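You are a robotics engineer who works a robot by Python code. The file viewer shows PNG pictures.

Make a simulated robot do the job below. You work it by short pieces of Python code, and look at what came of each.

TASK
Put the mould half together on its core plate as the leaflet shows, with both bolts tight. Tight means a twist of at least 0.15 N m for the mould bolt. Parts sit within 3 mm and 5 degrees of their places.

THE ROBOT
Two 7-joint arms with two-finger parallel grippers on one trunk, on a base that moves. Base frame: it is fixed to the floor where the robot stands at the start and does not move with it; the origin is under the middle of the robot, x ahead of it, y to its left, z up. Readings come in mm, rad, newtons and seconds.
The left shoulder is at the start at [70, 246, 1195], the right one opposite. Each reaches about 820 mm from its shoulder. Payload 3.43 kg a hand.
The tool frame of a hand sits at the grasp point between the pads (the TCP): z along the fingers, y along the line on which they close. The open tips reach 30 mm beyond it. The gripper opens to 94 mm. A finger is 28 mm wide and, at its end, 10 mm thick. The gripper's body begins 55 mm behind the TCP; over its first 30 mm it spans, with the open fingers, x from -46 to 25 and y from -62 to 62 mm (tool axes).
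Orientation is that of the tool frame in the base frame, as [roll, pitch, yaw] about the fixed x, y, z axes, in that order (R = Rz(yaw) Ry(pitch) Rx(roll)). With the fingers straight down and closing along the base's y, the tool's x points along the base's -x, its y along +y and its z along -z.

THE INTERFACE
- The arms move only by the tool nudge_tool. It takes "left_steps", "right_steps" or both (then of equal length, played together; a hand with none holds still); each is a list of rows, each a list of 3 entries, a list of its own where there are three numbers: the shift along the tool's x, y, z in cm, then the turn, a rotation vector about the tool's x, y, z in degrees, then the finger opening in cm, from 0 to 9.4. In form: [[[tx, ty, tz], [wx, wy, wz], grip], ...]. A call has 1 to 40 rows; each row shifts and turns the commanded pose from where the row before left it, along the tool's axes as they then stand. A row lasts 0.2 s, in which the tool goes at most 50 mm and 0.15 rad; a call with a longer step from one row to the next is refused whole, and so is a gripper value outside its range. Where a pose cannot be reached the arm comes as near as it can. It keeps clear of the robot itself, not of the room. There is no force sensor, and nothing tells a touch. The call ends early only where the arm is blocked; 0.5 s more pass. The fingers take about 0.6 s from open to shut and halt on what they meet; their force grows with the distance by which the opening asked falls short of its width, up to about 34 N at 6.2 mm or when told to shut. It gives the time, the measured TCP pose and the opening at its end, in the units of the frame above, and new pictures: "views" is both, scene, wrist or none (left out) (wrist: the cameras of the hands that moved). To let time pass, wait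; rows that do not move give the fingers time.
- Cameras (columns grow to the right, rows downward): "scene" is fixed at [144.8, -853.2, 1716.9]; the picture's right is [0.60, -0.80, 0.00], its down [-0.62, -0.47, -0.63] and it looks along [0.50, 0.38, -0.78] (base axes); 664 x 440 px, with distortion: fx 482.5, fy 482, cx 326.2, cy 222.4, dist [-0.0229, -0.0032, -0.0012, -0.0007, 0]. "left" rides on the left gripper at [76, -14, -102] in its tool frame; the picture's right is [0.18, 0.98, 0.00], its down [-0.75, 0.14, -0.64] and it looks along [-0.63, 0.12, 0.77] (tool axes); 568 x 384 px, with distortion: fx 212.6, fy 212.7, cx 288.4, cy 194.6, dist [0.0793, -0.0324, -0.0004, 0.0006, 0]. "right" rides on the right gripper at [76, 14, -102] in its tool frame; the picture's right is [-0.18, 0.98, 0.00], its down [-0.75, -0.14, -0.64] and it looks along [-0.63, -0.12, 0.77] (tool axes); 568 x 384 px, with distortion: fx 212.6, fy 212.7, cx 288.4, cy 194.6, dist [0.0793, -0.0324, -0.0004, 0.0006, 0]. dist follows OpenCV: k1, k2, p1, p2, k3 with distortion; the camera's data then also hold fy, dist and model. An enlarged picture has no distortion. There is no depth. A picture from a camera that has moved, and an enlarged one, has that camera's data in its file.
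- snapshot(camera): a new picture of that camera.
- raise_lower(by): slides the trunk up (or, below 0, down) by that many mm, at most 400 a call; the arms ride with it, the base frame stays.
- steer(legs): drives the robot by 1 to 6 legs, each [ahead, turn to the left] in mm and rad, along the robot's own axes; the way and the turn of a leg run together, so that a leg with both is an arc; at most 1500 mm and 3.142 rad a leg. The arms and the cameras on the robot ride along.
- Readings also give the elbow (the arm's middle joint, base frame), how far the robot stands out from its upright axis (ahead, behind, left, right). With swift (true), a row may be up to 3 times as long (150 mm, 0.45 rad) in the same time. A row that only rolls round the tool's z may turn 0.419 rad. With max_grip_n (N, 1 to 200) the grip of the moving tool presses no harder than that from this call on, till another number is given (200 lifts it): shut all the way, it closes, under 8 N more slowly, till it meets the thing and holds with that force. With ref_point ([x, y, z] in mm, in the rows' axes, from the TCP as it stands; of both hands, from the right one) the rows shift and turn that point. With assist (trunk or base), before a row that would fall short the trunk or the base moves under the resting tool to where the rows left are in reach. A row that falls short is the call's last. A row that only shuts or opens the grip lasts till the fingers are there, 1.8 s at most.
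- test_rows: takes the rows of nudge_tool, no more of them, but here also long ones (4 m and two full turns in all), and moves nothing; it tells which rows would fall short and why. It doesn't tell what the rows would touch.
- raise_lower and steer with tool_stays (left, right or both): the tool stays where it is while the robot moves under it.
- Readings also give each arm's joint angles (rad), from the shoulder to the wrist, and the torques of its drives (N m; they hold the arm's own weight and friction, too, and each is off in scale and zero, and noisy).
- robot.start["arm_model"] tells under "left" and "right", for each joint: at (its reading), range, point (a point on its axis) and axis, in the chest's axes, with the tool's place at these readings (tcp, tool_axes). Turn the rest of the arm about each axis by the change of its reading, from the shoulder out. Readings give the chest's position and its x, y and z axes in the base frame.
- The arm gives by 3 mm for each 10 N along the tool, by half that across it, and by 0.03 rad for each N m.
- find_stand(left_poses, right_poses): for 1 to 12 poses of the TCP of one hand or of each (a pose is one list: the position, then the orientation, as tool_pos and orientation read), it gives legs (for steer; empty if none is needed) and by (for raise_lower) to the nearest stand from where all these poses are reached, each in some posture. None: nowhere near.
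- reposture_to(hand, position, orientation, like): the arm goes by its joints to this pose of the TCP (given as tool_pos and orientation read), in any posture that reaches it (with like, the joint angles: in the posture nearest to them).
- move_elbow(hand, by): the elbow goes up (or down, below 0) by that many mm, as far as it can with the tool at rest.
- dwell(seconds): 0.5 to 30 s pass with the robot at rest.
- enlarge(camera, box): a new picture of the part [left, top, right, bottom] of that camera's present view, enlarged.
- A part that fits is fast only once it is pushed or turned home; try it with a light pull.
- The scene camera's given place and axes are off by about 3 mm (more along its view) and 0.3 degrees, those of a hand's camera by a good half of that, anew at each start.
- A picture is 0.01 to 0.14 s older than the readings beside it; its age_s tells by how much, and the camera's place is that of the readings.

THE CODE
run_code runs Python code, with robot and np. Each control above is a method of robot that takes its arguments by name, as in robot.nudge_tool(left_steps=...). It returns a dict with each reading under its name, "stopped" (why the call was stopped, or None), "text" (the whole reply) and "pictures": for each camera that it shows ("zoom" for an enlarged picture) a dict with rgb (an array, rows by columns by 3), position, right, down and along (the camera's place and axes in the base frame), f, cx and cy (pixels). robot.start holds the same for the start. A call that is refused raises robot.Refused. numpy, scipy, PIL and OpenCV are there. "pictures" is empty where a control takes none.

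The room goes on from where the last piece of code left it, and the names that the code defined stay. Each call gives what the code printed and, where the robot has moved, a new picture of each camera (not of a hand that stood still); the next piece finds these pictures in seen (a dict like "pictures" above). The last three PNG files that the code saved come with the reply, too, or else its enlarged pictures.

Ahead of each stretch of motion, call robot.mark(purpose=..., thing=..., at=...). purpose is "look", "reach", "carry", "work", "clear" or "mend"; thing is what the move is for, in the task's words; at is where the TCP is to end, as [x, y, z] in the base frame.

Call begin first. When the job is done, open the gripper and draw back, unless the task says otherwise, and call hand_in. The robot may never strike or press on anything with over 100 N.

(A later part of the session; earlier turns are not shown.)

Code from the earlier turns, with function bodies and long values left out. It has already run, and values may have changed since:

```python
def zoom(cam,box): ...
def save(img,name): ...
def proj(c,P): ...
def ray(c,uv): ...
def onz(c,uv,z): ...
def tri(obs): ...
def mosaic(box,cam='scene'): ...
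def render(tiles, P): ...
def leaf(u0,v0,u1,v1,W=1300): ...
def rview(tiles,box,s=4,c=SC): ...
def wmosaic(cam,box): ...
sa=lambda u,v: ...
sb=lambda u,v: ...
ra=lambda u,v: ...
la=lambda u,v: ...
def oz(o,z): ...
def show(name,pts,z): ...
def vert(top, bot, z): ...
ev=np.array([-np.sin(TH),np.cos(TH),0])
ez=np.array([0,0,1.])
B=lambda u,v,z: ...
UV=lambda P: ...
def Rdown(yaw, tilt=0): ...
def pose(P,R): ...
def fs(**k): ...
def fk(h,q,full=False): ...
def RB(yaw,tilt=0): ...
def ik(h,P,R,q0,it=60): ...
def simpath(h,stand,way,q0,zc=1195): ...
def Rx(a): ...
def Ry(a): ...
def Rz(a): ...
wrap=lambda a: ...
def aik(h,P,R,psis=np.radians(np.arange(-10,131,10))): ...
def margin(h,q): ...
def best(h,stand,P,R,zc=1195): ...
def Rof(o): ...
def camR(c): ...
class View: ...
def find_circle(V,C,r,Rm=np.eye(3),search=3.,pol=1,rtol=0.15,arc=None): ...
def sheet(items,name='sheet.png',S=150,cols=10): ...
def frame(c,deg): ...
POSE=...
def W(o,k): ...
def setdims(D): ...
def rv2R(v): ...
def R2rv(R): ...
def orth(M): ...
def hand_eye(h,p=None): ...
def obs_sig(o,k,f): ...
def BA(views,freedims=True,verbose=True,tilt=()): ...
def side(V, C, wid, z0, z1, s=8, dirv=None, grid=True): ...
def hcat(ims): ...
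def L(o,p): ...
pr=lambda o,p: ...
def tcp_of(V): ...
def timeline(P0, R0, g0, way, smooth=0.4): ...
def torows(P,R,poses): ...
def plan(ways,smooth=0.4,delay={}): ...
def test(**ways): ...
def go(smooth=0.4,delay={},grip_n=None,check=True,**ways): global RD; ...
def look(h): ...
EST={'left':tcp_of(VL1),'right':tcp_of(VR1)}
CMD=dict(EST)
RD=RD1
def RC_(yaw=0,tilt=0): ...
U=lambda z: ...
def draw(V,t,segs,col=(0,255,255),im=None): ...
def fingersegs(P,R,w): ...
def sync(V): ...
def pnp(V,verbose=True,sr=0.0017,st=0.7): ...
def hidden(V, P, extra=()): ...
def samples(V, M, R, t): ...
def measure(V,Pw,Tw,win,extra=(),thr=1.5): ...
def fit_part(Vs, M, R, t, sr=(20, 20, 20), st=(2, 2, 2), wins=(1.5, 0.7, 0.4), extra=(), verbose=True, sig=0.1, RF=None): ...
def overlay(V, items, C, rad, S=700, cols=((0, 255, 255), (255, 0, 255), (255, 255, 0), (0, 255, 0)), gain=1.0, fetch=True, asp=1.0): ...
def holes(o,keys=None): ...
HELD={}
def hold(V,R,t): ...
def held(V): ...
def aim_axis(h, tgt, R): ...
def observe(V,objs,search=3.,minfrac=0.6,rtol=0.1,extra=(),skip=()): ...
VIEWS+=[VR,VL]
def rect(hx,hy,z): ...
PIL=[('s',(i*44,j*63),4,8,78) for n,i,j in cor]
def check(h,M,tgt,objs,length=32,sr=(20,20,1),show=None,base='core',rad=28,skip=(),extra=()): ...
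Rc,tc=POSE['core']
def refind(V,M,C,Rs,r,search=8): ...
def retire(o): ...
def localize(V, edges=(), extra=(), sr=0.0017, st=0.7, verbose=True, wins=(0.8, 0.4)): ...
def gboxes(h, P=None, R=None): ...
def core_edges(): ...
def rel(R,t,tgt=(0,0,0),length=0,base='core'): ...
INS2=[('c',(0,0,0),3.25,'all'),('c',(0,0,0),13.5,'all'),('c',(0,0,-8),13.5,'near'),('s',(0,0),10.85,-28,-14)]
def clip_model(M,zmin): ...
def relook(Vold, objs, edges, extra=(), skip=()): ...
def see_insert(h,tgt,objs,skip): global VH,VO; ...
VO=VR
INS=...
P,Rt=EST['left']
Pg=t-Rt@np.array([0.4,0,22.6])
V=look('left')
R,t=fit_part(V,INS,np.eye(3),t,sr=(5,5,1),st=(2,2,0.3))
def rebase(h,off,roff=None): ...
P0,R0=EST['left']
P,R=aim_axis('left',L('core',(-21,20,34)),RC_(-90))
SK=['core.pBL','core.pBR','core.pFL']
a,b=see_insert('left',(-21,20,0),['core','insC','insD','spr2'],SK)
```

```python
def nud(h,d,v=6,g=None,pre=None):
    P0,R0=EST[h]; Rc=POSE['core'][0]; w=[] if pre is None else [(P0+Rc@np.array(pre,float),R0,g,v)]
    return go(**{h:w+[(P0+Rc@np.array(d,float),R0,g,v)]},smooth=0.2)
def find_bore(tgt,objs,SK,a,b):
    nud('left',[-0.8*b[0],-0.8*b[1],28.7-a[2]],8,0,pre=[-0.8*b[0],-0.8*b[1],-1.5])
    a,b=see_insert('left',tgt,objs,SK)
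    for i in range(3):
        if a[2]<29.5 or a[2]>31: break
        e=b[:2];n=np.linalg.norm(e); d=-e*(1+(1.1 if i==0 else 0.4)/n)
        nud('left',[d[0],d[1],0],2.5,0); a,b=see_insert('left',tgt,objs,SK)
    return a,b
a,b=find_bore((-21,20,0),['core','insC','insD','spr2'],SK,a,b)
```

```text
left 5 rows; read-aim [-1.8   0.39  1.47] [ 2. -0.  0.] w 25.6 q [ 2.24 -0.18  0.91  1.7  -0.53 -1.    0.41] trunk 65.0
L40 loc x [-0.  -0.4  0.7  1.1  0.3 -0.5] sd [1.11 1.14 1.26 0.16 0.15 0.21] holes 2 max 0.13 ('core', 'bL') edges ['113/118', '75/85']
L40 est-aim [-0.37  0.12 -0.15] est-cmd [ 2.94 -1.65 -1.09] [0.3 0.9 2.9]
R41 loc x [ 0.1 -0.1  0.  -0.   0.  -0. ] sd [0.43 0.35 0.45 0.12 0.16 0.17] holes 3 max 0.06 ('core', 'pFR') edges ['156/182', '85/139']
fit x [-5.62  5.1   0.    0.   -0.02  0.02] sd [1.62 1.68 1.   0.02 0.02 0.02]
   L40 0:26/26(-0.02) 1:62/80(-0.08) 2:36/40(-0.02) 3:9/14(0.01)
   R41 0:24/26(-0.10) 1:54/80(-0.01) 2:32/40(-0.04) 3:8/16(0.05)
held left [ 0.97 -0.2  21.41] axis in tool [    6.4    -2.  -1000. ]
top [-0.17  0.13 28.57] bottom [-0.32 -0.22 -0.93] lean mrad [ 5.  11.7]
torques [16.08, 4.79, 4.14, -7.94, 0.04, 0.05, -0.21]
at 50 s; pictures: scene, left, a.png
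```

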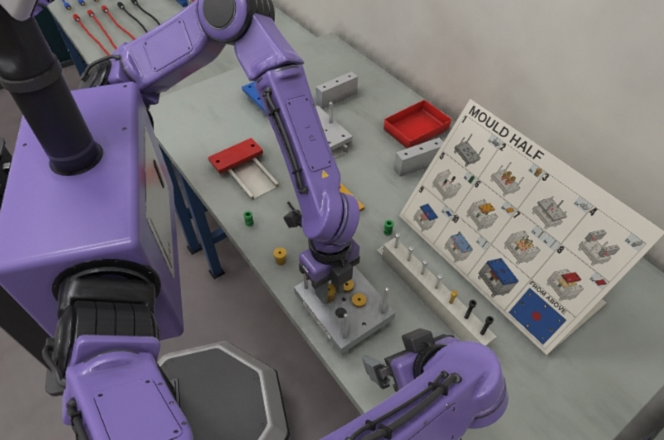

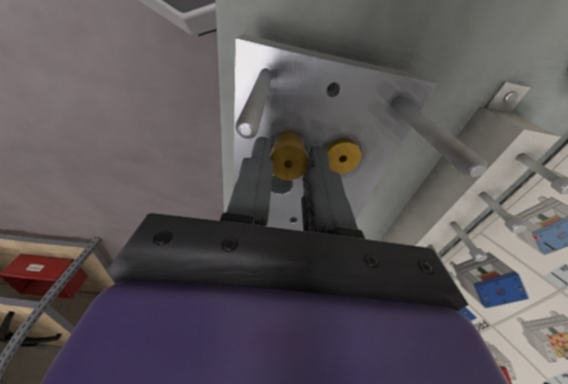

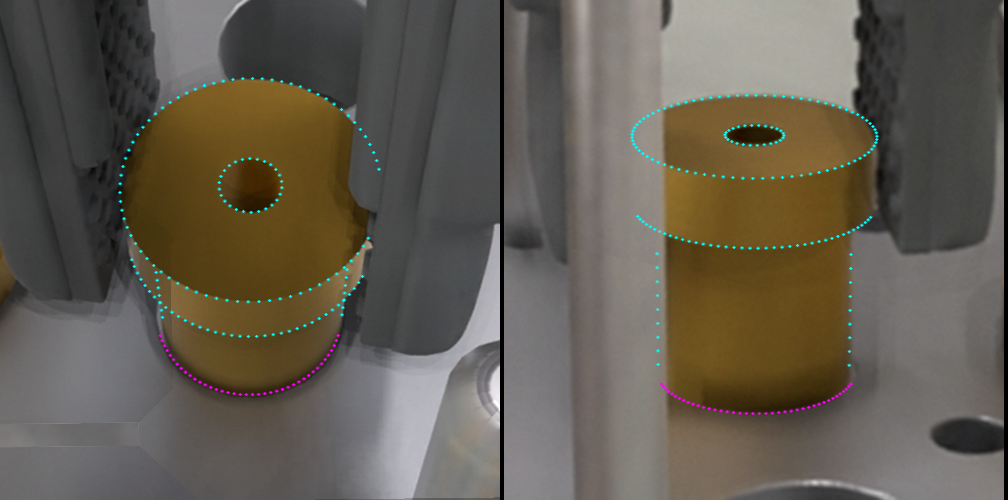

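```python
nud('left',[0.1,0,9.4-a[2]],25,0)
a,b=see_insert('left',(-21,20,0),['core','insC','insD','spr2'],SK)
assert a[2]<10.5
P0,R0=EST['left']
robot.mark(purpose='clear',thing='insert',at=list(map(float,P0+U(100))))
go(left=[(P0,R0,32,20,0.3)],smooth=0.2)
rebase('left',(2.8,-1.5,-0.8))
P0,R0=EST['left']
Pg=POSE['insA'][1]+U(22.8)
robot.mark(purpose='reach',thing='insert',at=list(map(float,Pg)))
go(left=[(P0+U(15),R0,32,70),(P0+U(105),R0,40,200),(Pg+U(125),RC_(-90),42,220),(Pg+U(20),None,42,180),(Pg,None,42,60)])
V=look('left');observe(V,['core','spr1'],3,skip=SK);localize(V);sync(V)
R,t=fit_part(V,INS,np.eye(3),POSE['insA'][1],sr=(1,1,1),st=(2,2,1))
P,Rt=EST['left'];print('part in tool',Rt.T@(t-P))
save(overlay(V,[(INS,R,t)],t-U(10),35,500),'b.png')
```

```text
left 5 rows; read-aim [-1.13  0.5  -0.31] [1. 0. 1.] w 25.6 q [ 2.21 -0.21  0.88  1.69 -0.55 -0.96  0.4 ] trunk 65.0
L42 loc x [-0.5 -0.1  0.6  1.4 -0.1  0.2] sd [1.1  1.16 1.22 0.15 0.13 0.2 ] holes 3 max 0.14 ('core', 'pFR') edges ['107/118', '73/84']
L42 est-aim [ 0.39 -0.47  0.16] est-cmd [ 3.32 -2.12 -0.92] [-0.2  0.6  3.1]
R43 loc x [-0. -0. -0.  0.  0.  0.] sd [0.43 0.36 0.45 0.12 0.16 0.17] holes 3 max 0.25 ('core', 'c') edges ['147/164', '96/137']
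fit x [ 0.92  1.81 -0.    0.01  0.08  0.24] sd [1.86 2.6  1.   0.02 0.02 0.02]
   L42 0:26/26(-0.01) 1:54/80(-0.08) 2:36/40(-0.04)
   R43 0:23/26(-0.10) 1:57/80(-0.01)
held left [ 1.05 -0.22 21.16] axis in tool [    6.1     0.  -1000. ]
top [ 0.45 -0.12  9.81] bottom [  0.25  -0.47 -19.69] lean mrad [ 6.5 11.9]
torques [17.6, 4.03, 3.9, -6.96, 0.14, -0.13, -0.2]
left 3 rows; read-aim [-1.22  0.97 -0.48] [-3. -1. -1.] w 32.5 q [ 2.21 -0.21  0.88  1.69 -0.55 -0.96  0.4 ] trunk 65.0
left 14 rows; read-aim [0.41 0.55 1.66] [ 6.  2. -5.] w 41.5 q [ 2.38  0.03  0.7   2.27 -0.95 -0.62  0.52] trunk 65.0
L44 loc x [0. 0. 0. 0. 0. 0.] sd [1.7 1.7 1.7 0.7 0.7 0.7] holes 0 max 0.00  edges []
L44 est-aim [0.01 0.39 1.35] est-cmd [ 2.31 -1.01  0.49] [ 5.4  2.8 -2.1]
fit x [ 1.98 -0.16 -0.   -0.9   0.25 -0.78] sd [0.82 0.85 1.   0.02 0.06 0.11]
   L44 0:26/26(0.02) 1:80/80(-0.03) 2:40/40(-0.02) 3:40/40(0.06) 4:6/16(0.13)
part in tool [-0.54 -0.72 24.93]
at 56 s; pictures: scene, left, a.png, b.png
```

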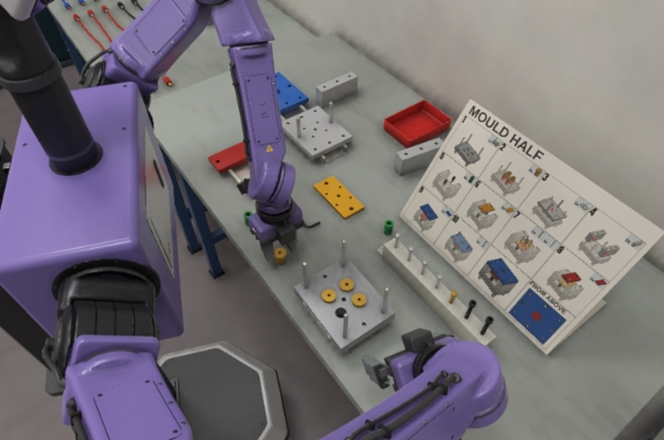

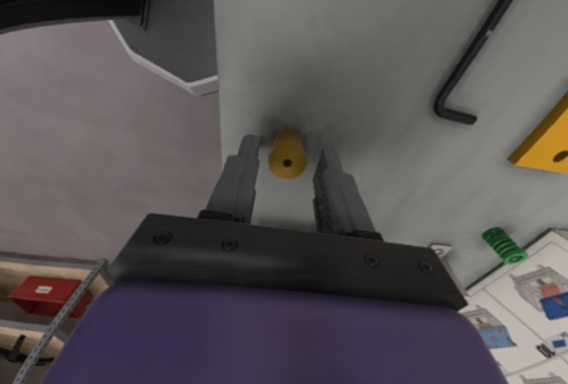

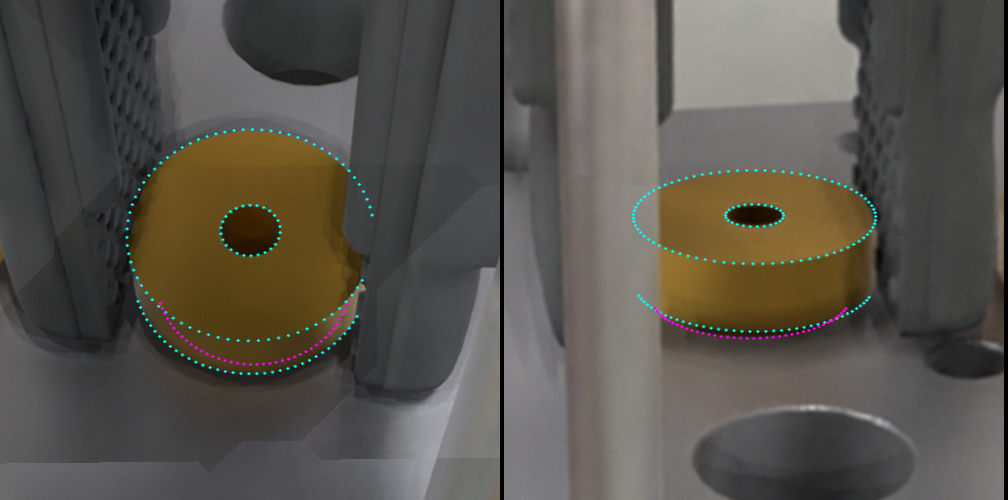

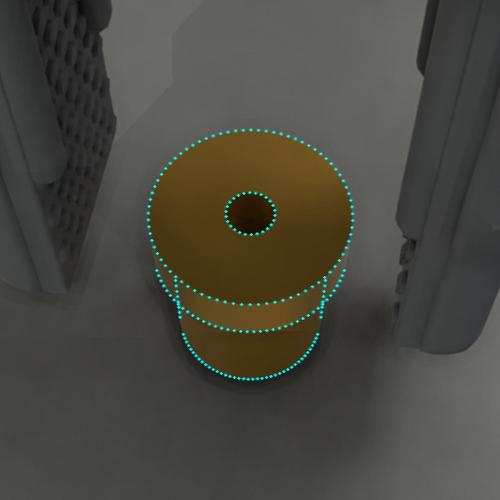

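```python
POSE['insB']=(Rc,L('core',(-21,20,8.1))); retire('insA')
Pg=t-Rt@np.array([0.5,-0.2,23.0])
go(left=[(Pg,Rt,31,20),(Pg,None,0,20,0.6)],smooth=0.2,grip_n=30)
V=look('left');sync(V)
R,t=fit_part(V,INS,np.eye(3),t,sr=(5,5,1),st=(2,2,1));hold(V,R,t)
assert 20.5<HELD['left'][1][2]<25 and 24<RD['left_width']<28
rebase('left',(3.1,-1.8,-0.9),(0.5,0.5,2.5))
P0,R0=EST['left']
P,R=aim_axis('left',L('core',(-21,-20,34)),RC_(-90))
robot.mark(purpose='carry',thing='insert',at=list(map(float,P)))
go(left=[(P0+U(80),R0,0,150),(P0+U(160)+0.25*(P-P0)*[1,1,0],R,0,200),(P+U(98),R,0,200),(P+U(12),R,0,130),(P,R,0,30)])
SK=['core.pBL','core.pBR','core.pFL','core.pFR']
a,b=see_insert('left',(-21,-20,0),['core','insC','insD','insB','spr2'],SK)
```

```text
left 5 rows; read-aim [ 1.53 -1.63  0.15] [-0. -1. -0.] w 24.5 q [ 2.37  0.02  0.7   2.26 -0.95 -0.62  0.53] trunk 65.0
L45 est-aim [ 0.51 -1.86  0.5 ] est-cmd [ 2.81 -2.86  0.98] [ 4.1  1.1 -2.1]
fit x [ 3.77 -0.49  0.    0.01 -0.58  1.36] sd [2.69 2.49 1.   0.04 0.14 0.26]
   L45 0:8/26(-0.03) 1:27/80(-0.01) 2:11/40(-0.00) 3:17/40(0.05) 4:6/16(0.04)
held left [ 1.57 -1.12 22.14] axis in tool [    0.3    -1.1 -1000. ]
left 17 rows; read-aim [-2.12  1.33  0.46] [ 5. -0. -5.] w 24.5 q [ 2.2  -0.29  0.93  1.51 -0.43 -1.1   0.38] trunk 65.0
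L46 loc x [ 1.   0.4  1.1  0.2  0.2 -0.3] sd [1.28 1.39 1.31 0.24 0.2  0.23] holes 4 max 0.27 ('insB', 'h') edges ['32/51', '48/62']
L46 est-aim [-2.14  1.26  0.32] est-cmd [ 1.47 -0.69 -0.65] [ 6.4 -0.5 -2.6]
R47 loc x [-0.1  0.2  0.  -0.1  0.2  0.1] sd [0.43 0.36 0.45 0.12 0.16 0.17] holes 2 max 0.06 ('core', 'c') edges ['157/176', '115/142']
fit x [11.82 13.49  0.    0.51 -0.9  -0.68] sd [1.84 2.07 1.   0.04 0.03 0.02]
   L46 0:10/26(-0.07) 1:31/80(-0.01) 2:18/40(-0.01) 3:17/40(0.09) 4:4/16(0.05)
   R47 0:11/26(-0.19) 1:32/80(-0.02) 2:24/40(0.00) 3:3/18(-0.05)
held left [ 0.88 -0.35 22.82] axis in tool [  -6.6   15.5 -999.9]
top [-1.67 -0.04 33.65] bottom [-2.19  0.34  4.15] lean mrad [ 17.5 -12.9]
torques [16.97, 5.25, 3.71, -8.32, 0.18, -0.18, -0.2]
at 61 s; pictures: scene, left, a.png
```

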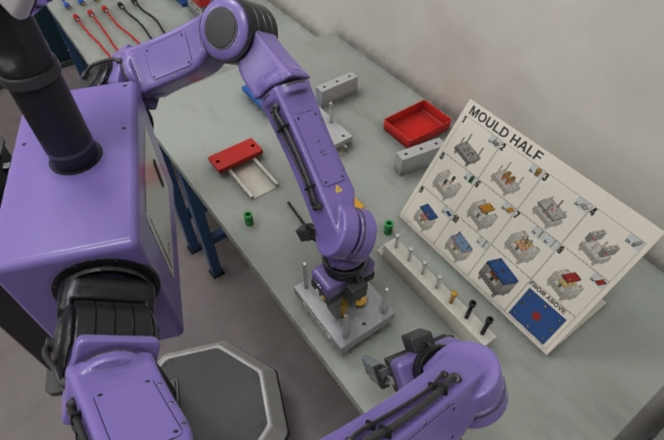

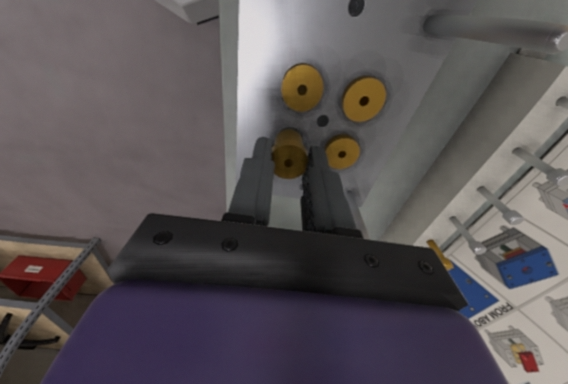

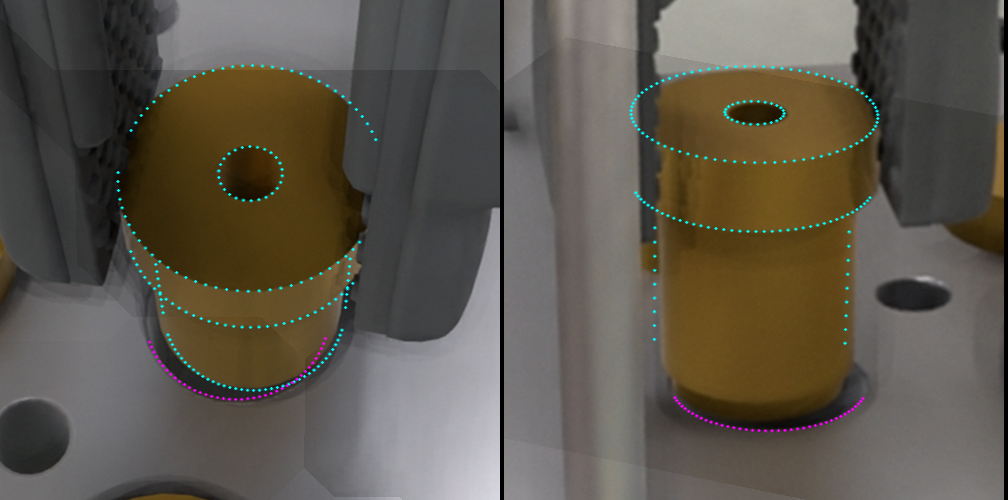

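```python
src=open('lib4.py').read().replace("sg=max(sig*0.7,win*0.18)","sg=max(sig*0.7,win*(0.18 if win<0.55 else 0.4))"); open('lib4.py','w').write(src); exec(src)
def see_insert(h,tgt,objs,skip):
    global VO,VH
    VH=look(h); observe(VH,objs,3,skip=skip); localize(VH,core_edges()); sync(VH)
    VO=relook(VO,['core'],core_edges(),gboxes(h),skip)
    return fit_insert(h,tgt)
def fit_insert(h,tgt):
    R,t=held(VH); zmin=-(t[2]-POSE['core'][1][2])+1
    R,t=fit_part([VH,VO],{VH.name:clip_model(INS,zmin),VO.name:clip_model(INS2,zmin+1)},R,t,sr=(10,10,1),st=(1,1,0.6),extra=gboxes(h),wins=(1.4,0.8,0.6,0.4)); hold(VH,R,t)
    a,b=rel(R,t,tgt,29.5); print('torques',RD[h+'_joint torques'])
    pk=[('c',tgt,11.25,'near')]; Rc,tc=POSE['core']
    save(hcat([overlay(V,[(clip_model(M,zmin),R,t),(pk,Rc,tc)],t-U(min(20,-zmin/2)),28,500,gain=1.3,fetch=False) for V,M in((VH,INS),(VO,INS2))]),'a.png')
    return a,b
HELD['left']=(EST['left'][1].T@Rc,np.array([0.8,-0.2,22.9]))
a,b=fit_insert('left',(-21,-20,0))
```

```text
fit x [ 6.71  2.24 -0.    0.08  0.03 -0.01] sd [1.06 1.25 1.   0.02 0.02 0.02]
   L46 0:26/26(0.01) 1:55/80(-0.03) 2:29/40(-0.03) 3:40/40(0.02) 4:9/16(0.01)
   R47 0:23/26(-0.07) 1:49/80(-0.04) 2:31/40(-0.02) 3:9/18(0.15)
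held left [ 0.83 -0.12 22.91] axis in tool [   -0.5     0.2 -1000. ]
top [-1.45 -0.09 33.55] bottom [-1.51  0.11  4.06] lean mrad [ 2.2 -6.7]
torques [16.97, 5.25, 3.71, -8.32, 0.18, -0.18, -0.2]
at 61 s; pictures: a.png
```

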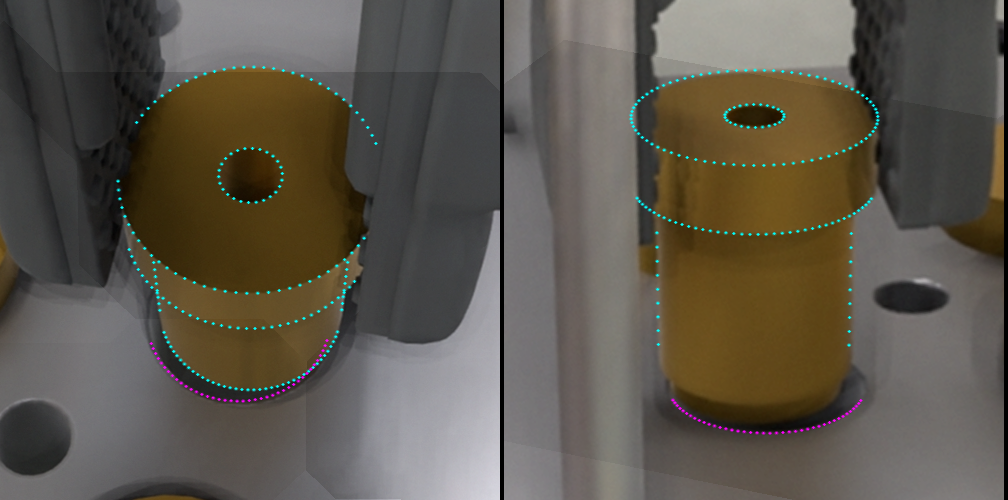

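```python
a,b=find_bore((-21,-20,0),['core','insC','insD','insB','spr2'],SK,a,b*0.9)
```

```text
left 5 rows; read-aim [ 0.72 -0.41  1.59] [-3.  2. -0.] w 24.5 q [ 2.15 -0.27  0.95  1.5  -0.5  -1.14  0.43] trunk 65.0
L48 loc x [ 0.6  1.2  1.2  0.9  0.1 -0.3] sd [1.17 1.37 1.27 0.24 0.17 0.22] holes 5 max 0.24 ('insB', 'h') edges ['21/37', '38/67']
L48 est-aim [ 1.56 -0.99  1.5 ] est-cmd [ 3.03 -1.65  0.85] [ 3.7 -0.6 -3. ]
R49 loc x [-0.1 -0.1  0.1 -0.   0.1  0.2] sd [0.43 0.35 0.45 0.12 0.15 0.17] holes 2 max 0.11 ('core', 'c') edges ['154/175', '113/136']
fit x [-2.44 -1.08  0.    0.    0.    0.03] sd [1.69 1.87 1.   0.02 0.02 0.02]
   L48 0:26/26(0.01) 1:55/80(-0.06) 2:33/40(-0.02) 3:7/16(0.07)
   R49 0:22/26(-0.06) 1:52/80(-0.01) 2:28/40(-0.01) 3:8/18(0.25)
held left [ 0.84 -0.12 22.89] axis in tool [    1.9    -0.9 -1000. ]
top [ 1.46 -0.67 30.22] bottom [ 1.45 -0.61  0.72] lean mrad [ 0.2 -1.7]
torques [16.12, 4.13, 3.74, -6.66, 0.0, 0.02, -0.2]
left 7 rows; read-aim [-0.64 -0.39 -1.51] [ 1. -1.  0.] w 24.5 q [ 2.15 -0.27  0.95  1.51 -0.51 -1.13  0.43] trunk 65.0
L50 loc x [ 0.4  0.5  1.   0.4 -0.  -0.1] sd [1.21 1.39 1.24 0.23 0.18 0.23] holes 4 max 0.24 ('insC', 'h') edges ['21/38', '47/49']
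L50 est-aim [ 0.31 -0.17 -1.36] est-cmd [ 3.35 -1.81 -0.51] [ 4.  -1.9 -2.8]
R51 loc x [ 0.2 -0.2  0.   0.2 -0.2 -0.2] sd [0.43 0.36 0.45 0.12 0.16 0.17] holes 3 max 0.10 ('core', 'c') edges ['150/176', '102/135']
fit x [-1.76 -1.91 -0.    0.03 -0.08 -0.14] sd [1.7  2.02 1.   0.02 0.02 0.02]
   L50 0:26/26(0.02) 1:55/80(-0.04) 2:33/40(0.00) 3:5/14(-0.06)
   R51 0:20/26(-0.06) 1:52/80(-0.01) 2:28/40(-0.00) 3:4/16(0.24)
held left [ 0.76 -0.1  23.03] axis in tool [    3.7    -2.8 -1000. ]
top [-0.6   0.25 28.72] bottom [-0.52  0.27 -0.78] lean mrad [-2.8 -0.7]
torques [17.97, 4.06, 4.68, -6.79, 0.3, -0.11, -0.2]
at 64 s; pictures: scene, left, a.png
```

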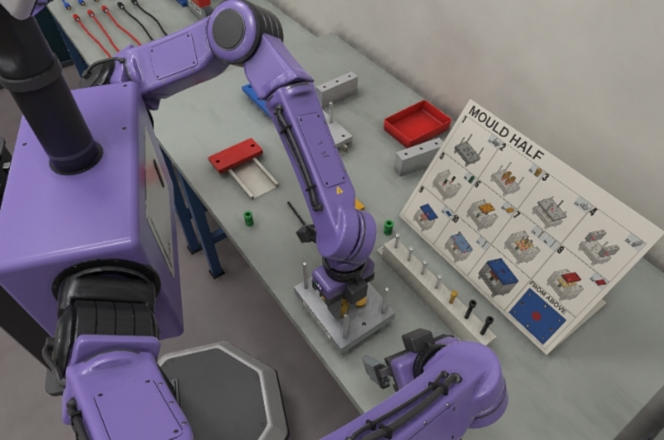

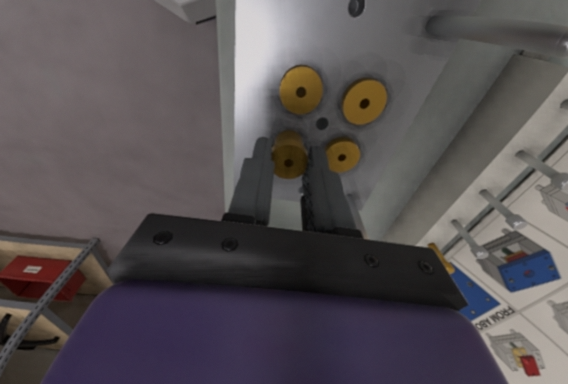

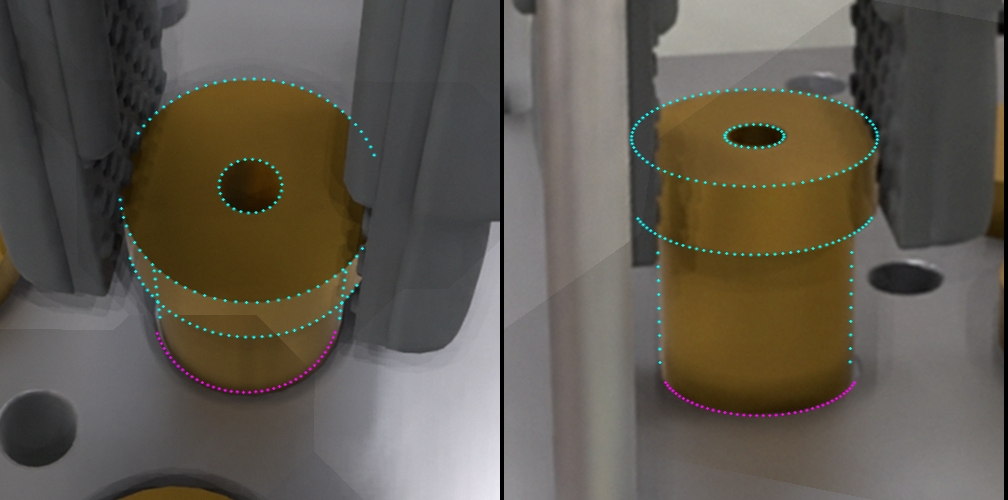

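```python
nud('left',[0.7,-0.1,8.3-a[2]],25,0,pre=[0.7,-0.1,-2])
a,b=see_insert('left',(-21,-20,0),['core','insC','insD','insB','spr2'],SK)
assert a[2]<9.5
P0,R0=EST['left']
robot.mark(purpose='clear',thing='insert',at=list(map(float,P0+U(100))))
go(left=[(P0,R0,32,20,0.3)],smooth=0.2)
POSE['insA']=(Rc,L('core',(-21,-20,8.1)))
rebase('left',(2.7,-1.3,-0.8),(3,0,0))
P0,R0=EST['left']
Rs=POSE['sup'][0]@Rdown(-90); Pg=L('sup',(-50,0,36))
robot.mark(purpose='reach',thing='support plate',at=list(map(float,Pg)))
go(left=[(P0+U(15),R0,32,70),(P0+U(105),R0,32,200),(Pg+U(110)-50*ev,Rs,32,230),(Pg+U(70),Rs,32,200),(Pg+U(15),None,32,120),(Pg,None,32,60)])
V=look('left');it=observe(V,['sup','yel','spB'],3);localize(V);sync(V)
P,Rt=EST['left'];print('pin base in tool',Rt.T@(L('sup',(-50,0,0))-P),'lean',Rt.T@ez*1000)
sheet(it,'b.png');print(RD['left_joint torques'])
```

```text
left 6 rows; read-aim [-1.08 -0.51 -1.42] [ 1.  2. -0.] w 24.5 q [ 2.12 -0.29  0.92  1.5  -0.53 -1.09  0.42] trunk 65.0
L52 loc x [0.1 1.4 1.1 0.8 0.7 0.5] sd [1.36 1.37 1.26 0.21 0.18 0.2 ] holes 4 max 0.24 ('insB', 'h') edges ['19/32', '49/69']
L52 est-aim [-0.52 -0.14 -0.21] est-cmd [ 2.87 -1.87 -0.72] [ 5.  -0.9 -2. ]
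R53 loc x [-0.   0.   0.1 -0.1  0.1  0. ] sd [0.43 0.38 0.46 0.12 0.17 0.17] holes 2 max 0.34 ('core', 'bL') edges ['131/151', '97/134']
fit x [ 1.22  2.56  0.   -0.06  0.2   0.36] sd [1.8  3.56 1.   0.03 0.02 0.02]
   L52 0:26/26(0.01) 1:54/80(-0.04)
   R53 0:19/26(-0.10) 1:51/80(-0.01)
held left [ 0.95 -0.16 22.67] axis in tool [    2.5    -0.2 -1000. ]
top [-0.44  0.07  8.45] bottom [ -0.46   0.14 -21.05] lean mrad [ 1.  -2.5]
torques [17.83, 4.12, 4.3, -7.25, 0.01, -0.03, -0.15]
left 3 rows; read-aim [-0.37 -0.27 -0.42] [ 1.  1. -1.] w 31.4 q [ 2.12 -0.29  0.92  1.5  -0.53 -1.09  0.43] trunk 65.0
left 21 rows; read-aim [ 0.83  1.45 -3.02] [-3.  1. -0.] w 31.4 q [ 2.54  1.3   0.27  1.97 -1.1  -1.37 -0.31] trunk 65.0
L54 loc x [ 0.8  1.2 -0.5  0.6  0.   0.5] sd [1.19 1.15 0.93 0.19 0.17 0.18] holes 7 max 0.03 ('sup', 'eBR') edges []
L54 est-aim [ 0.81  1.3  -2.33] est-cmd [ 3.51  0.05 -1.97] [1.9 1.6 1.3]
pin base in tool [-1.43 -0.35 33.67] lean [   -1.49    -1.21 -1000.  ]
[13.0, -5.28, 7.18, -2.23, -0.01, 0.01, -0.18]
at 71 s; pictures: scene, left, a.png, b.png
```

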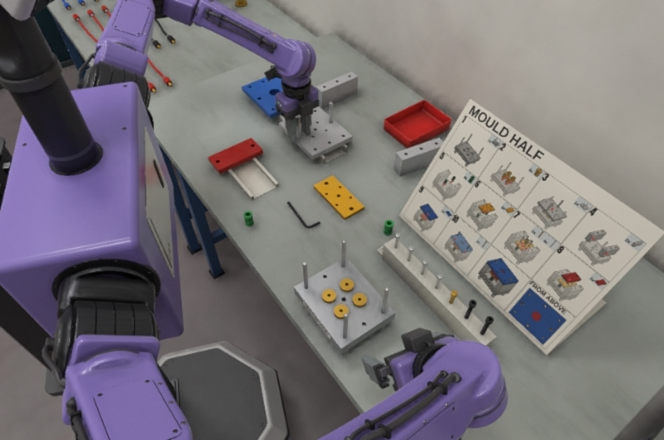

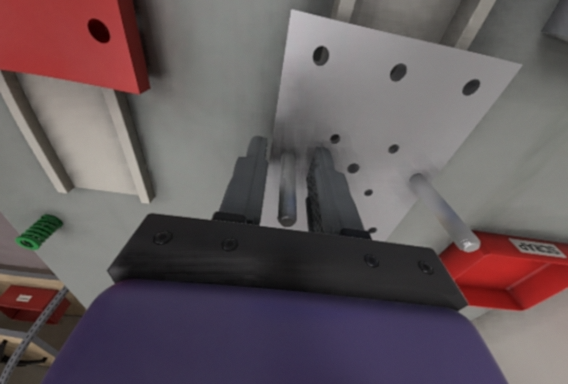

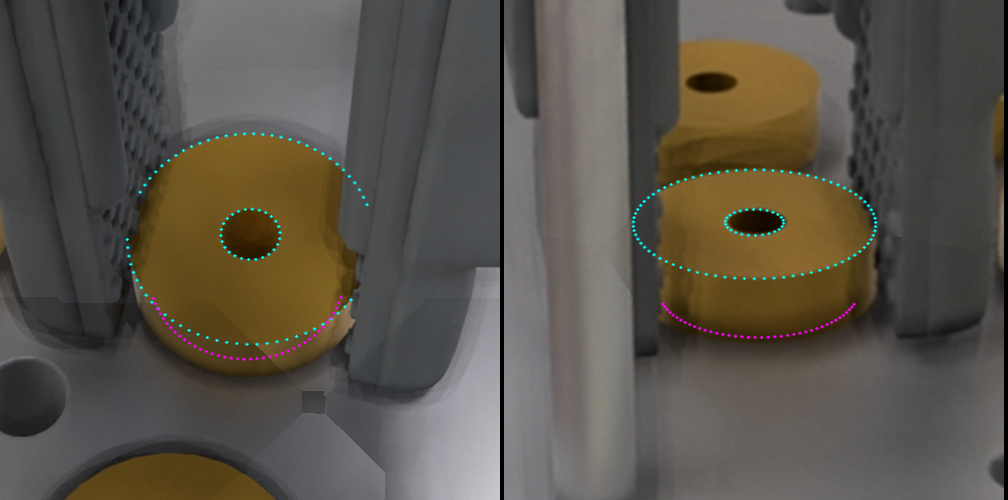

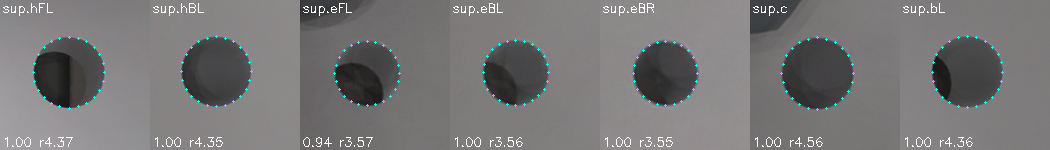

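```python
observe(V,['red','spr1'],3);VIEWS.append(V)
S2=look('scene');S2.Rp,S2.tp=S2.R.copy(),S2.t.copy()
for o in('insA','insB','insC','insD'):
    R,t=fit_part([S2],INS[:2],Rc,POSE[o][1],sr=(1,1,1),st=(1,1,0.05),wins=(1,0.5),verbose=False); print(o,Rc.T@(t-tc))
Rq,tq=fit_part([S2,VO],PIL,Rc,tc,sr=(0.1,0.1,5),st=(1,1,0.01),wins=(0.8,0.5))
P,Rt=EST['left']
Pg=L('sup',(-50,0,0))-Rt@np.array([0,-0.1,34])
go(left=[(Pg,Rt,14,20),(Pg,None,0,20,0.6)],smooth=0.2,grip_n=200)
V=look('left');observe(V,['sup','red','spr1'],3);localize(V);sync(V);print(RD['left_joint torques'])
hold(V,*POSE['sup']);retire('sup')
P0,R0=EST['left']
robot.mark(purpose='carry',thing='support plate',at=list(map(float,L('core',(-50,0,135)))))
go(left=[(P0+U(25),R0,0,30)])
V=look('left');observe(V,['red','spr1'],3);localize(V);sync(V);print(RD['left_joint torques'])
SUPH=holes('sup')
R,t=held(V);R,t=fit_part(V,SUPH,R,t,sr=(40,40,40),st=(3,3,3),wins=(3,2,1,0.6,0.4));hold(V,R,t);print('lean',POSE['sup'][0].T@R[:,2]*1000,t-POSE['sup'][1])
save(overlay(V,[(SUPH,R,t)],t+R@np.array([0,30,0]),80,700,fetch=False),'a.png')
```

```text
insA [-21.14 -20.19   8.1 ]
insB [-20.47  19.69   8.1 ]
insC [ 21.64 -20.22   8.1 ]
insD [21.52 20.    8.1 ]
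fit x [-0.   -0.02  0.49 -0.05 -0.32  0.  ] sd [0.1  0.1  0.15 0.02 0.03 0.01]
   S55 0:60/60(-0.02) 1:60/60(-0.02) 2:48/60(0.06) 3:58/60(0.02)
   R53 0:36/60(0.04) 1:39/60(0.05) 2:35/60(-0.14) 3:57/60(-0.02)
left 5 rows; read-aim [-1.22 -0.25  0.48] [-1. -0.  1.] w 10.4 q [ 2.53  1.29  0.27  1.97 -1.1  -1.36 -0.3 ] trunk 65.0
L56 loc x [-0.   1.  -2.3  1.7  0.9  0. ] sd [0.71 0.39 0.27 0.09 0.13 0.07] holes 10 max 1.14 ('red', 'gB') edges []
L56 est-aim [0.6  0.29 0.1 ] est-cmd [ 4.11  0.34 -1.87] [0.9 2.  4.9]
[12.38, -5.61, 7.0, -1.58, 0.11, 0.27, -0.25]
held left [-0.66 49.42 34.04] axis in tool [   -2.6    -1.3 -1000. ]
left 7 rows; read-aim [-0.82 -2.04  0.28] [-3.  3. -2.] w 10.4 q [ 2.63  1.31  0.25  1.99 -1.04 -1.46 -0.28] trunk 65.0
L57 loc x [ 0.4 -0.3 -0.1 -0.   0.5  0.2] sd [1.36 0.96 1.14 0.2  0.28 0.45] holes 2 max 0.00 ('red', 'gB') edges []
L57 est-aim [-0.92 -2.3   0.6 ] est-cmd [ 3.25 -1.99 -1.27] [-0.8  5.   1.4]
[15.36, -7.07, 9.53, -3.8, -0.08, 0.02, -0.18]
fit x [-2.28  3.27 10.66  0.32  0.07  0.07] sd [0.58 1.17 0.34 0.03 0.02 0.06]
   L57 0:26/34(0.09) 1:34/34(0.01) 2:16/34(-0.00) 3:2/34(0.18) 4:26/28(0.06) 5:28/28(0.03) 6:28/28(0.04) 7:0/28(0.00) 8:36/36(0.03) 9:26/34(0.10) 10:0/34(0.00)
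held left [-0.59 49.74 33.97] axis in tool [   -0.4     2.  -1000. ]
lean [  5.66   4.74 999.97] [-0.75 -2.55 25.55]
at 75 s; pictures: scene, left, a.png
```

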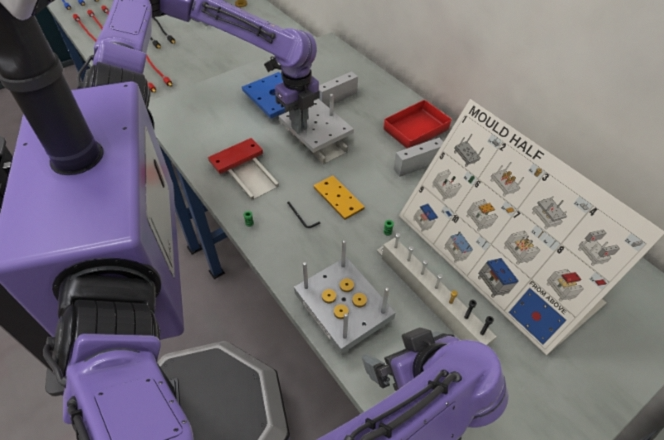

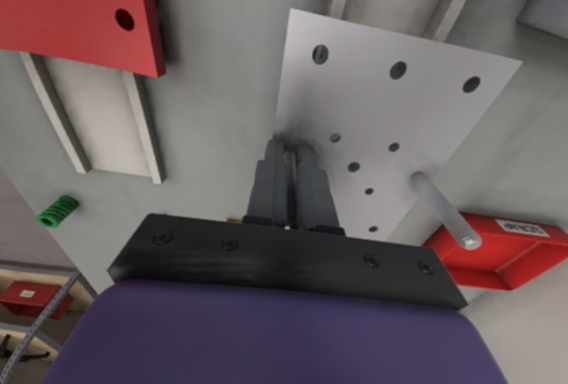

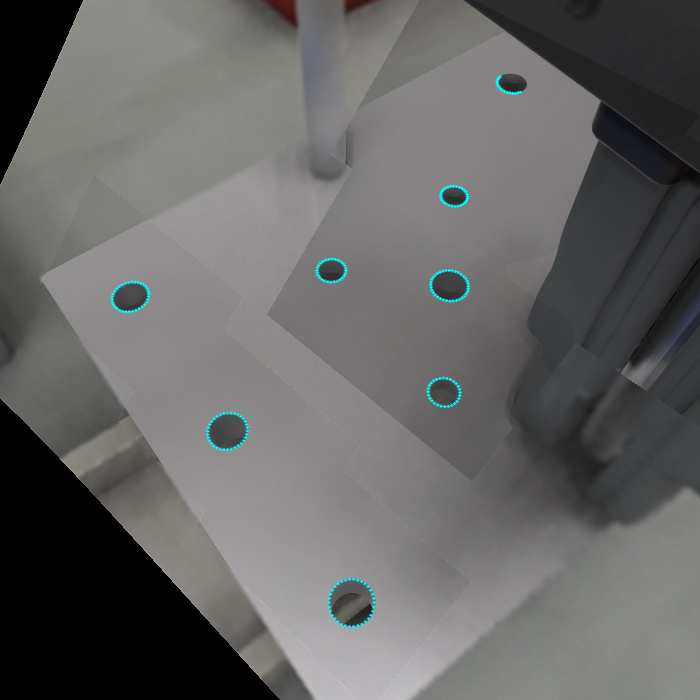

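```python
POSE['core']=(Rq,tq);Rc,tc=POSE['core']
def aim_full(h,Rt,tt):
    R=Rt@HELD[h][0].T; return tt-R@HELD[h][1],R
rebase('left',(3.0,-1.7,-0.8),(2,2,0))
P0,R0=EST['left']
P,R=aim_full('left',Rc,L('core',(0,0,82+6+14)))
go(left=[(P0+U(90)+0.1*(P-P0)*[1,1,0],R0,0,120),(P0*[1,1,0]+0.45*(P-P0)*[1,1,0]+U(P[2]+25),R,0,170),(P+U(25),R,0,170),(P,R,0,40)],smooth=0.6)
print(RD['left_joint torques'])
VH=look('left');observe(VH,['spr2','yel'],3);localize(VH);sync(VH)
R,t=held(VH);R,t=fit_part(VH,SUPH,R,t,sr=(40,40,40),st=(3,3,3),wins=(2,1,0.6,0.4));hold(VH,R,t)
print('own view',Rc.T@(t-tc),R2rv(Rc.T@R)*1000)
S2=look('scene')
save(hcat([overlay(S2,[(SUPH+rect(63,78,0),R,t)],t,110,800),overlay(look('right'),[],t-U(30),110,800)]),'a.png')
```

```text
left 25 rows; read-aim [-0.86 -0.06  0.83] [-1. -3. -2.] w 10.4 q [ 2.34 -0.15  1.1   1.66 -0.4  -1.26  0.53] trunk 65.0
[19.09, 6.49, 5.92, -10.64, -0.14, -0.16, -0.12]
L58 loc x [ 0.4  0.3 -0.3  0.1  0.2  0. ] sd [1.5  1.34 1.41 0.6  0.48 0.59] holes 1 max 0.00 ('spr2', 'h') edges []
L58 est-aim [-1.39  0.09  0.8 ] est-cmd [ 1.8  -1.81  0.04] [ 3.2 -0.4 -0.5]
fit x [-0.14  0.45 -0.6   0.01  0.01  0.02] sd [0.59 1.18 0.35 0.03 0.02 0.06]
   L58 0:28/34(0.10) 1:34/34(0.01) 2:16/34(0.00) 3:1/34(0.30) 4:28/28(0.06) 5:28/28(0.04) 6:28/28(0.04) 7:0/28(0.00) 8:36/36(0.02) 9:26/34(0.12) 10:0/34(0.00)
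held left [-0.58 49.74 33.95] axis in tool [   -0.2     2.4 -1000. ]
own view [ -1.28  -0.31 102.92] [ 1.76 -1.47 -1.08]
at 81 s; pictures: scene, left, a.png
```

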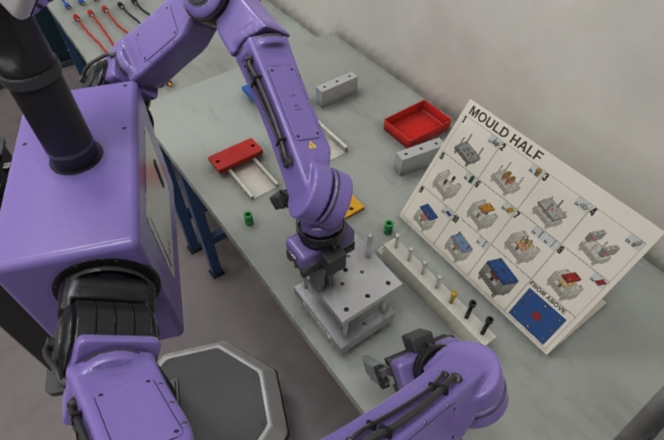

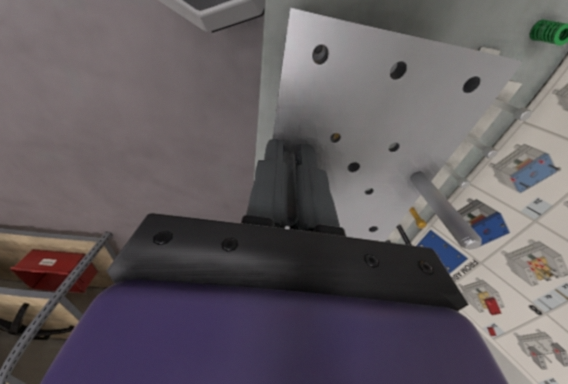

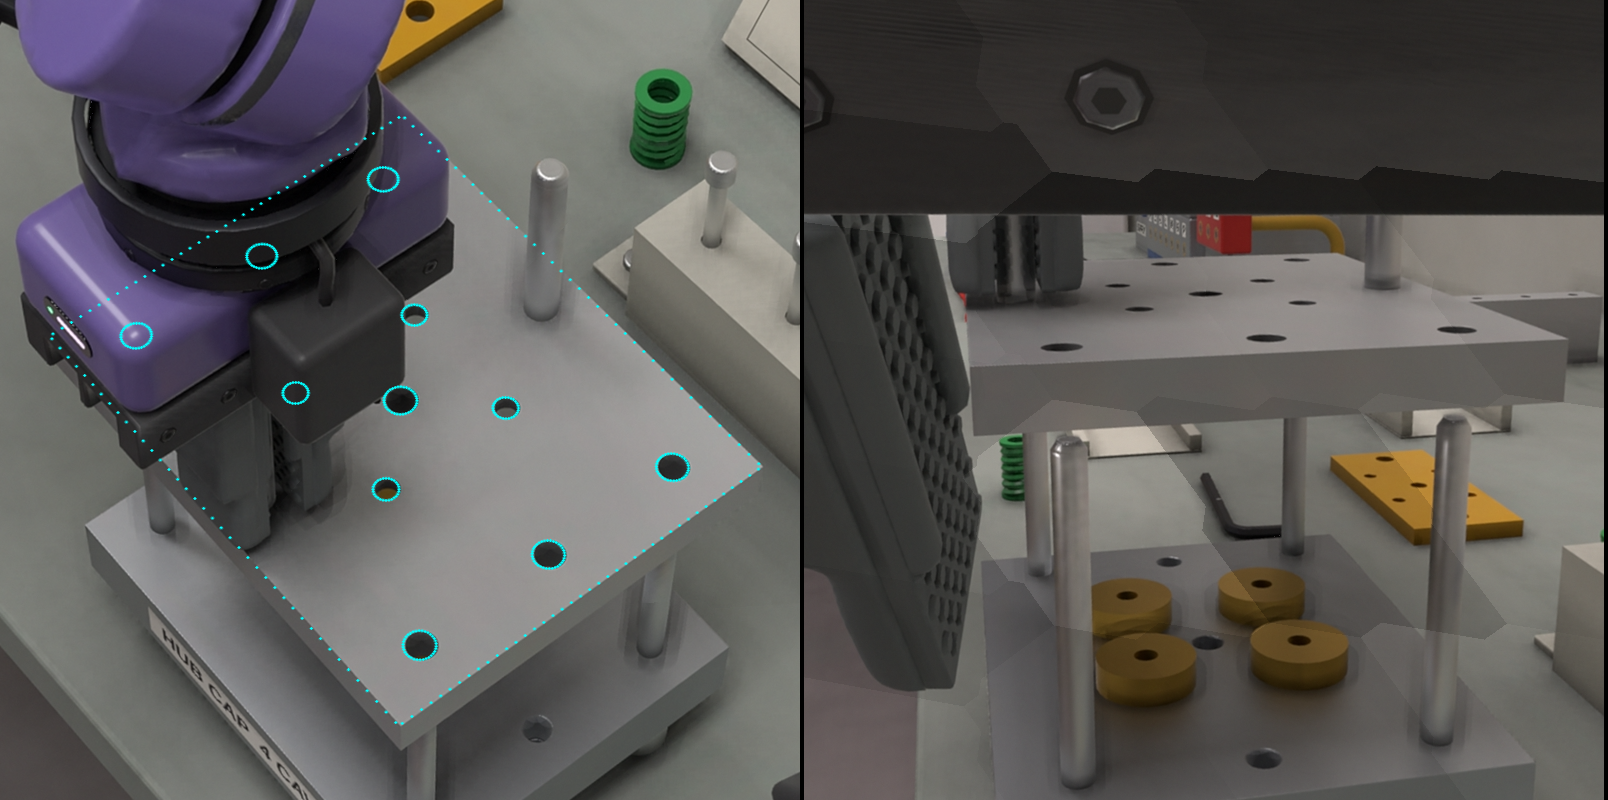

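```python
def boxedges(hx,hy,th,faces=('R',)):
    E=rect(hx,hy,0)
    if 'R' in faces: E+=[('l',(-hx,-hy,-th),(hx,-hy,-th)),('l',(-hx,-hy,-th),(-hx,-hy,0)),('l',(hx,-hy,-th),(hx,-hy,0))]
    if 'F' in faces: E+=[('l',(-hx,-hy,-th),(-hx,hy,-th)),('l',(-hx,-hy,-th),(-hx,-hy,0)),('l',(-hx,hy,-th),(-hx,hy,0))]
    return E
def see_plate(o,h,R,t,keysS,hx=63,hy=78,th=14,wins=(1.5,0.8,0.5,0.4),edgesO=None,obsO=('core',),skip=()):
    global VO,S2
    box=[(R,t,(-hx,-hy,-th),(hx,hy,0))]
    VO=relook(VO,list(obsO),edgesO or core_edges(),gboxes(h)+box,skip)
    S2=look('scene')
    Ms={S2.name:holes(o,keysS),VO.name:boxedges(hx,hy,th)+holes(o)}
    R,t=fit_part([S2,VO],Ms,R,t,sr=(10,10,10),st=(2,2,2),extra=gboxes(h),wins=wins)
    Rc,tc=POSE['core']; print('plate vs core',Rc.T@(t-tc),'rot mrad',R2rv(Rc.T@R)*1000,'torques',RD[h+'_joint torques'])
    save(hcat([overlay(S2,[(Ms[S2.name],R,t)],t,95,700,fetch=False),overlay(VO,[(Ms[VO.name],R,t),(PIL,Rc,tc)],t-U(20),100,800,fetch=False,asp=0.8)]),'a.png')
    return R,t
def adopt(h,R,t):
    Rt=R@HELD[h][0].T; P=t-Rt@HELD[h][1]; EST[h]=(P,Rt); print('est-cmd',P-CMD[h][0],(R2rv(Rt@CMD[h][1].T)*1000).round(1))
KS=['hBR','hFR','bR','eBR','eFR','eBL','c']
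R,t=see_plate('sup','left',R,t,KS,skip=SK);adopt('left',R,t)
```

```text
R61 loc x [ 0.2 -0.1  0.   0.1 -0.4 -0.2] sd [0.41 0.33 0.45 0.12 0.14 0.16] holes 3 max 0.12 ('core', 'c') edges ['166/191', '134/149']
fit x [ 2.09 -2.42  0.9   0.54  0.06 -0.72] sd [0.25 0.28 0.39 0.02 0.02 0.01]
   S62 0:34/34(-0.04) 1:34/34(-0.02) 2:0/28(0.00) 3:28/28(0.00) 4:28/28(0.01) 5:19/36(-0.10) 6:34/34(-0.02)
   R61 0:40/40(0.05) 1:23/40(-0.00) 2:0/40(0.00) 3:6/40(0.32) 4:37/40(-0.05) 5:2/7(-0.21) 6:7/7(-0.10) 7:2/34(0.04) 8:0/34(0.00) 9:33/34(-0.07) 10:32/34(-0.05) 11:27/28(-0.02) 12:28/28(-0.03) 13:27/28(-0.05) 14:27/28(-0.04) 15:34/36(-0.06) 16:0/34(0.00) 17:32/34(-0.04)
plate vs core [ -0.74  -0.25 102.2 ] rot mrad [ 3.84 -3.89 -0.18] torques [19.09, 6.49, 5.92, -10.64, -0.14, -0.16, -0.12]
est-cmd [ 2.21 -2.01 -0.79] [ 4.4 -3.4  0.4]
at 81 s; pictures: a.png
```

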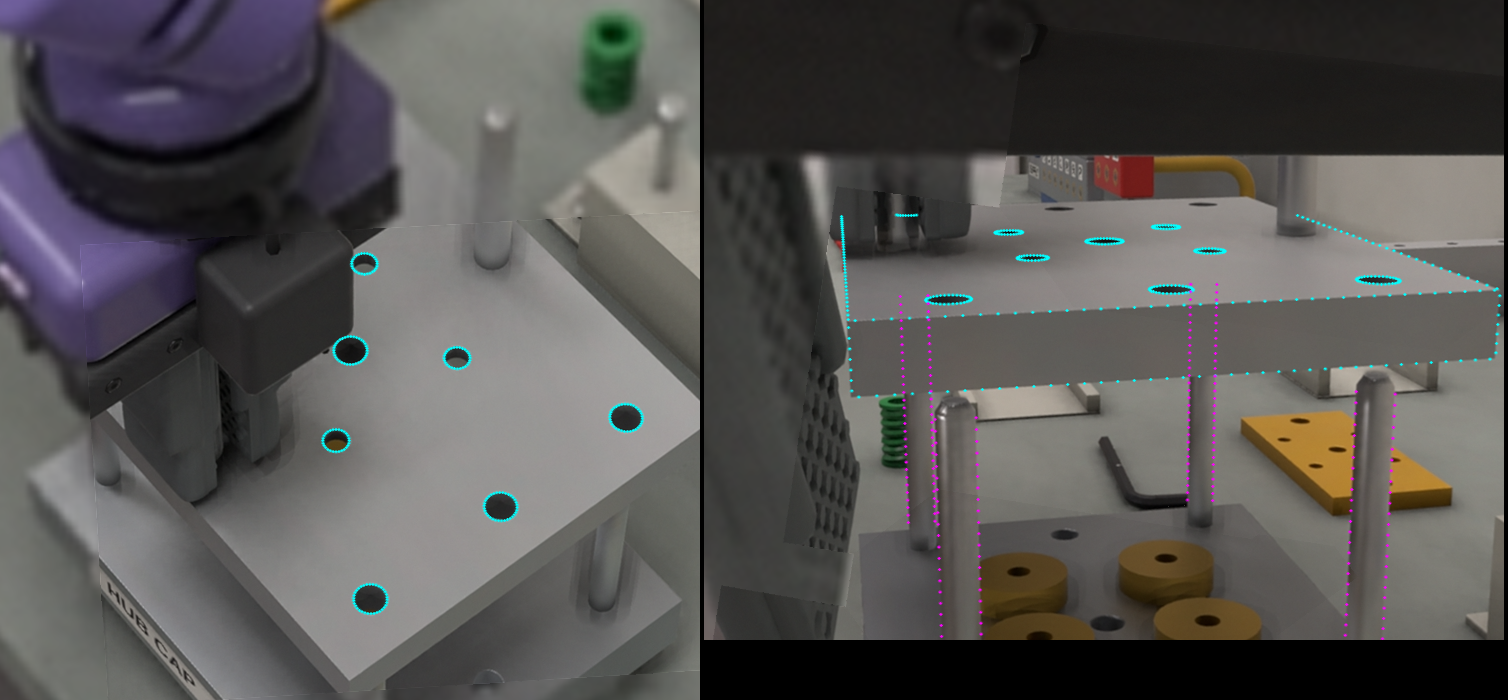

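```python
P,R=aim_full('left',Rc,L('core',(-0.35,-0.1,77.5+14)))
go(left=[(P+U(7),R,0,12),(P,R,0,8)],smooth=0.2)
R,t=EST['left'][1]@HELD['left'][0],EST['left'][0]+EST['left'][1]@HELD['left'][1]
R,t=see_plate('sup','left',R,t,KS,skip=SK,wins=(2.5,1.5,0.8,0.5,0.4));adopt('left',R,t)
```

```text
left 7 rows; read-aim [-1.16  0.56  0.07] [-0.  2. -1.] w 10.4 q [ 2.32 -0.15  1.09  1.67 -0.41 -1.23  0.52] trunk 65.0
R63 loc x [-0.1  0.1  0.   0.1  0.2  0.1] sd [0.42 0.37 0.47 0.13 0.16 0.17] holes 3 max 0.08 ('core', 'c') edges ['127/146', '124/149']
fit x [ 0.77 -0.2   0.82  0.2   0.12  0.38] sd [0.16 0.26 0.31 0.02 0.02 0.01]
   S64 0:34/34(-0.06) 1:34/34(-0.00) 2:0/28(0.00) 3:28/28(0.00) 4:27/28(-0.00) 5:17/36(-0.08) 6:34/34(-0.02)
   R63 0:40/40(0.04) 1:29/40(0.00) 2:14/40(0.20) 3:9/40(0.30) 4:40/40(-0.06) 5:3/7(-0.23) 6:7/7(-0.07) 7:6/34(-0.01) 8:33/34(-0.04) 9:34/34(-0.06) 10:32/34(-0.06) 11:28/28(-0.06) 12:26/28(-0.06) 13:27/28(-0.06) 14:28/28(-0.04) 15:35/36(-0.07) 16:34/34(-0.02) 17:32/34(-0.05)
plate vs core [-0.15  0.02 91.88] rot mrad [ 0.77 -0.2   0.82] torques [18.02, 5.81, 5.35, -11.3, -0.29, 0.12, -0.28]
est-cmd [ 2.45 -1.97 -0.43] [ 5.1 -3.8  1.2]
at 83 s; pictures: scene, left, a.png
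```

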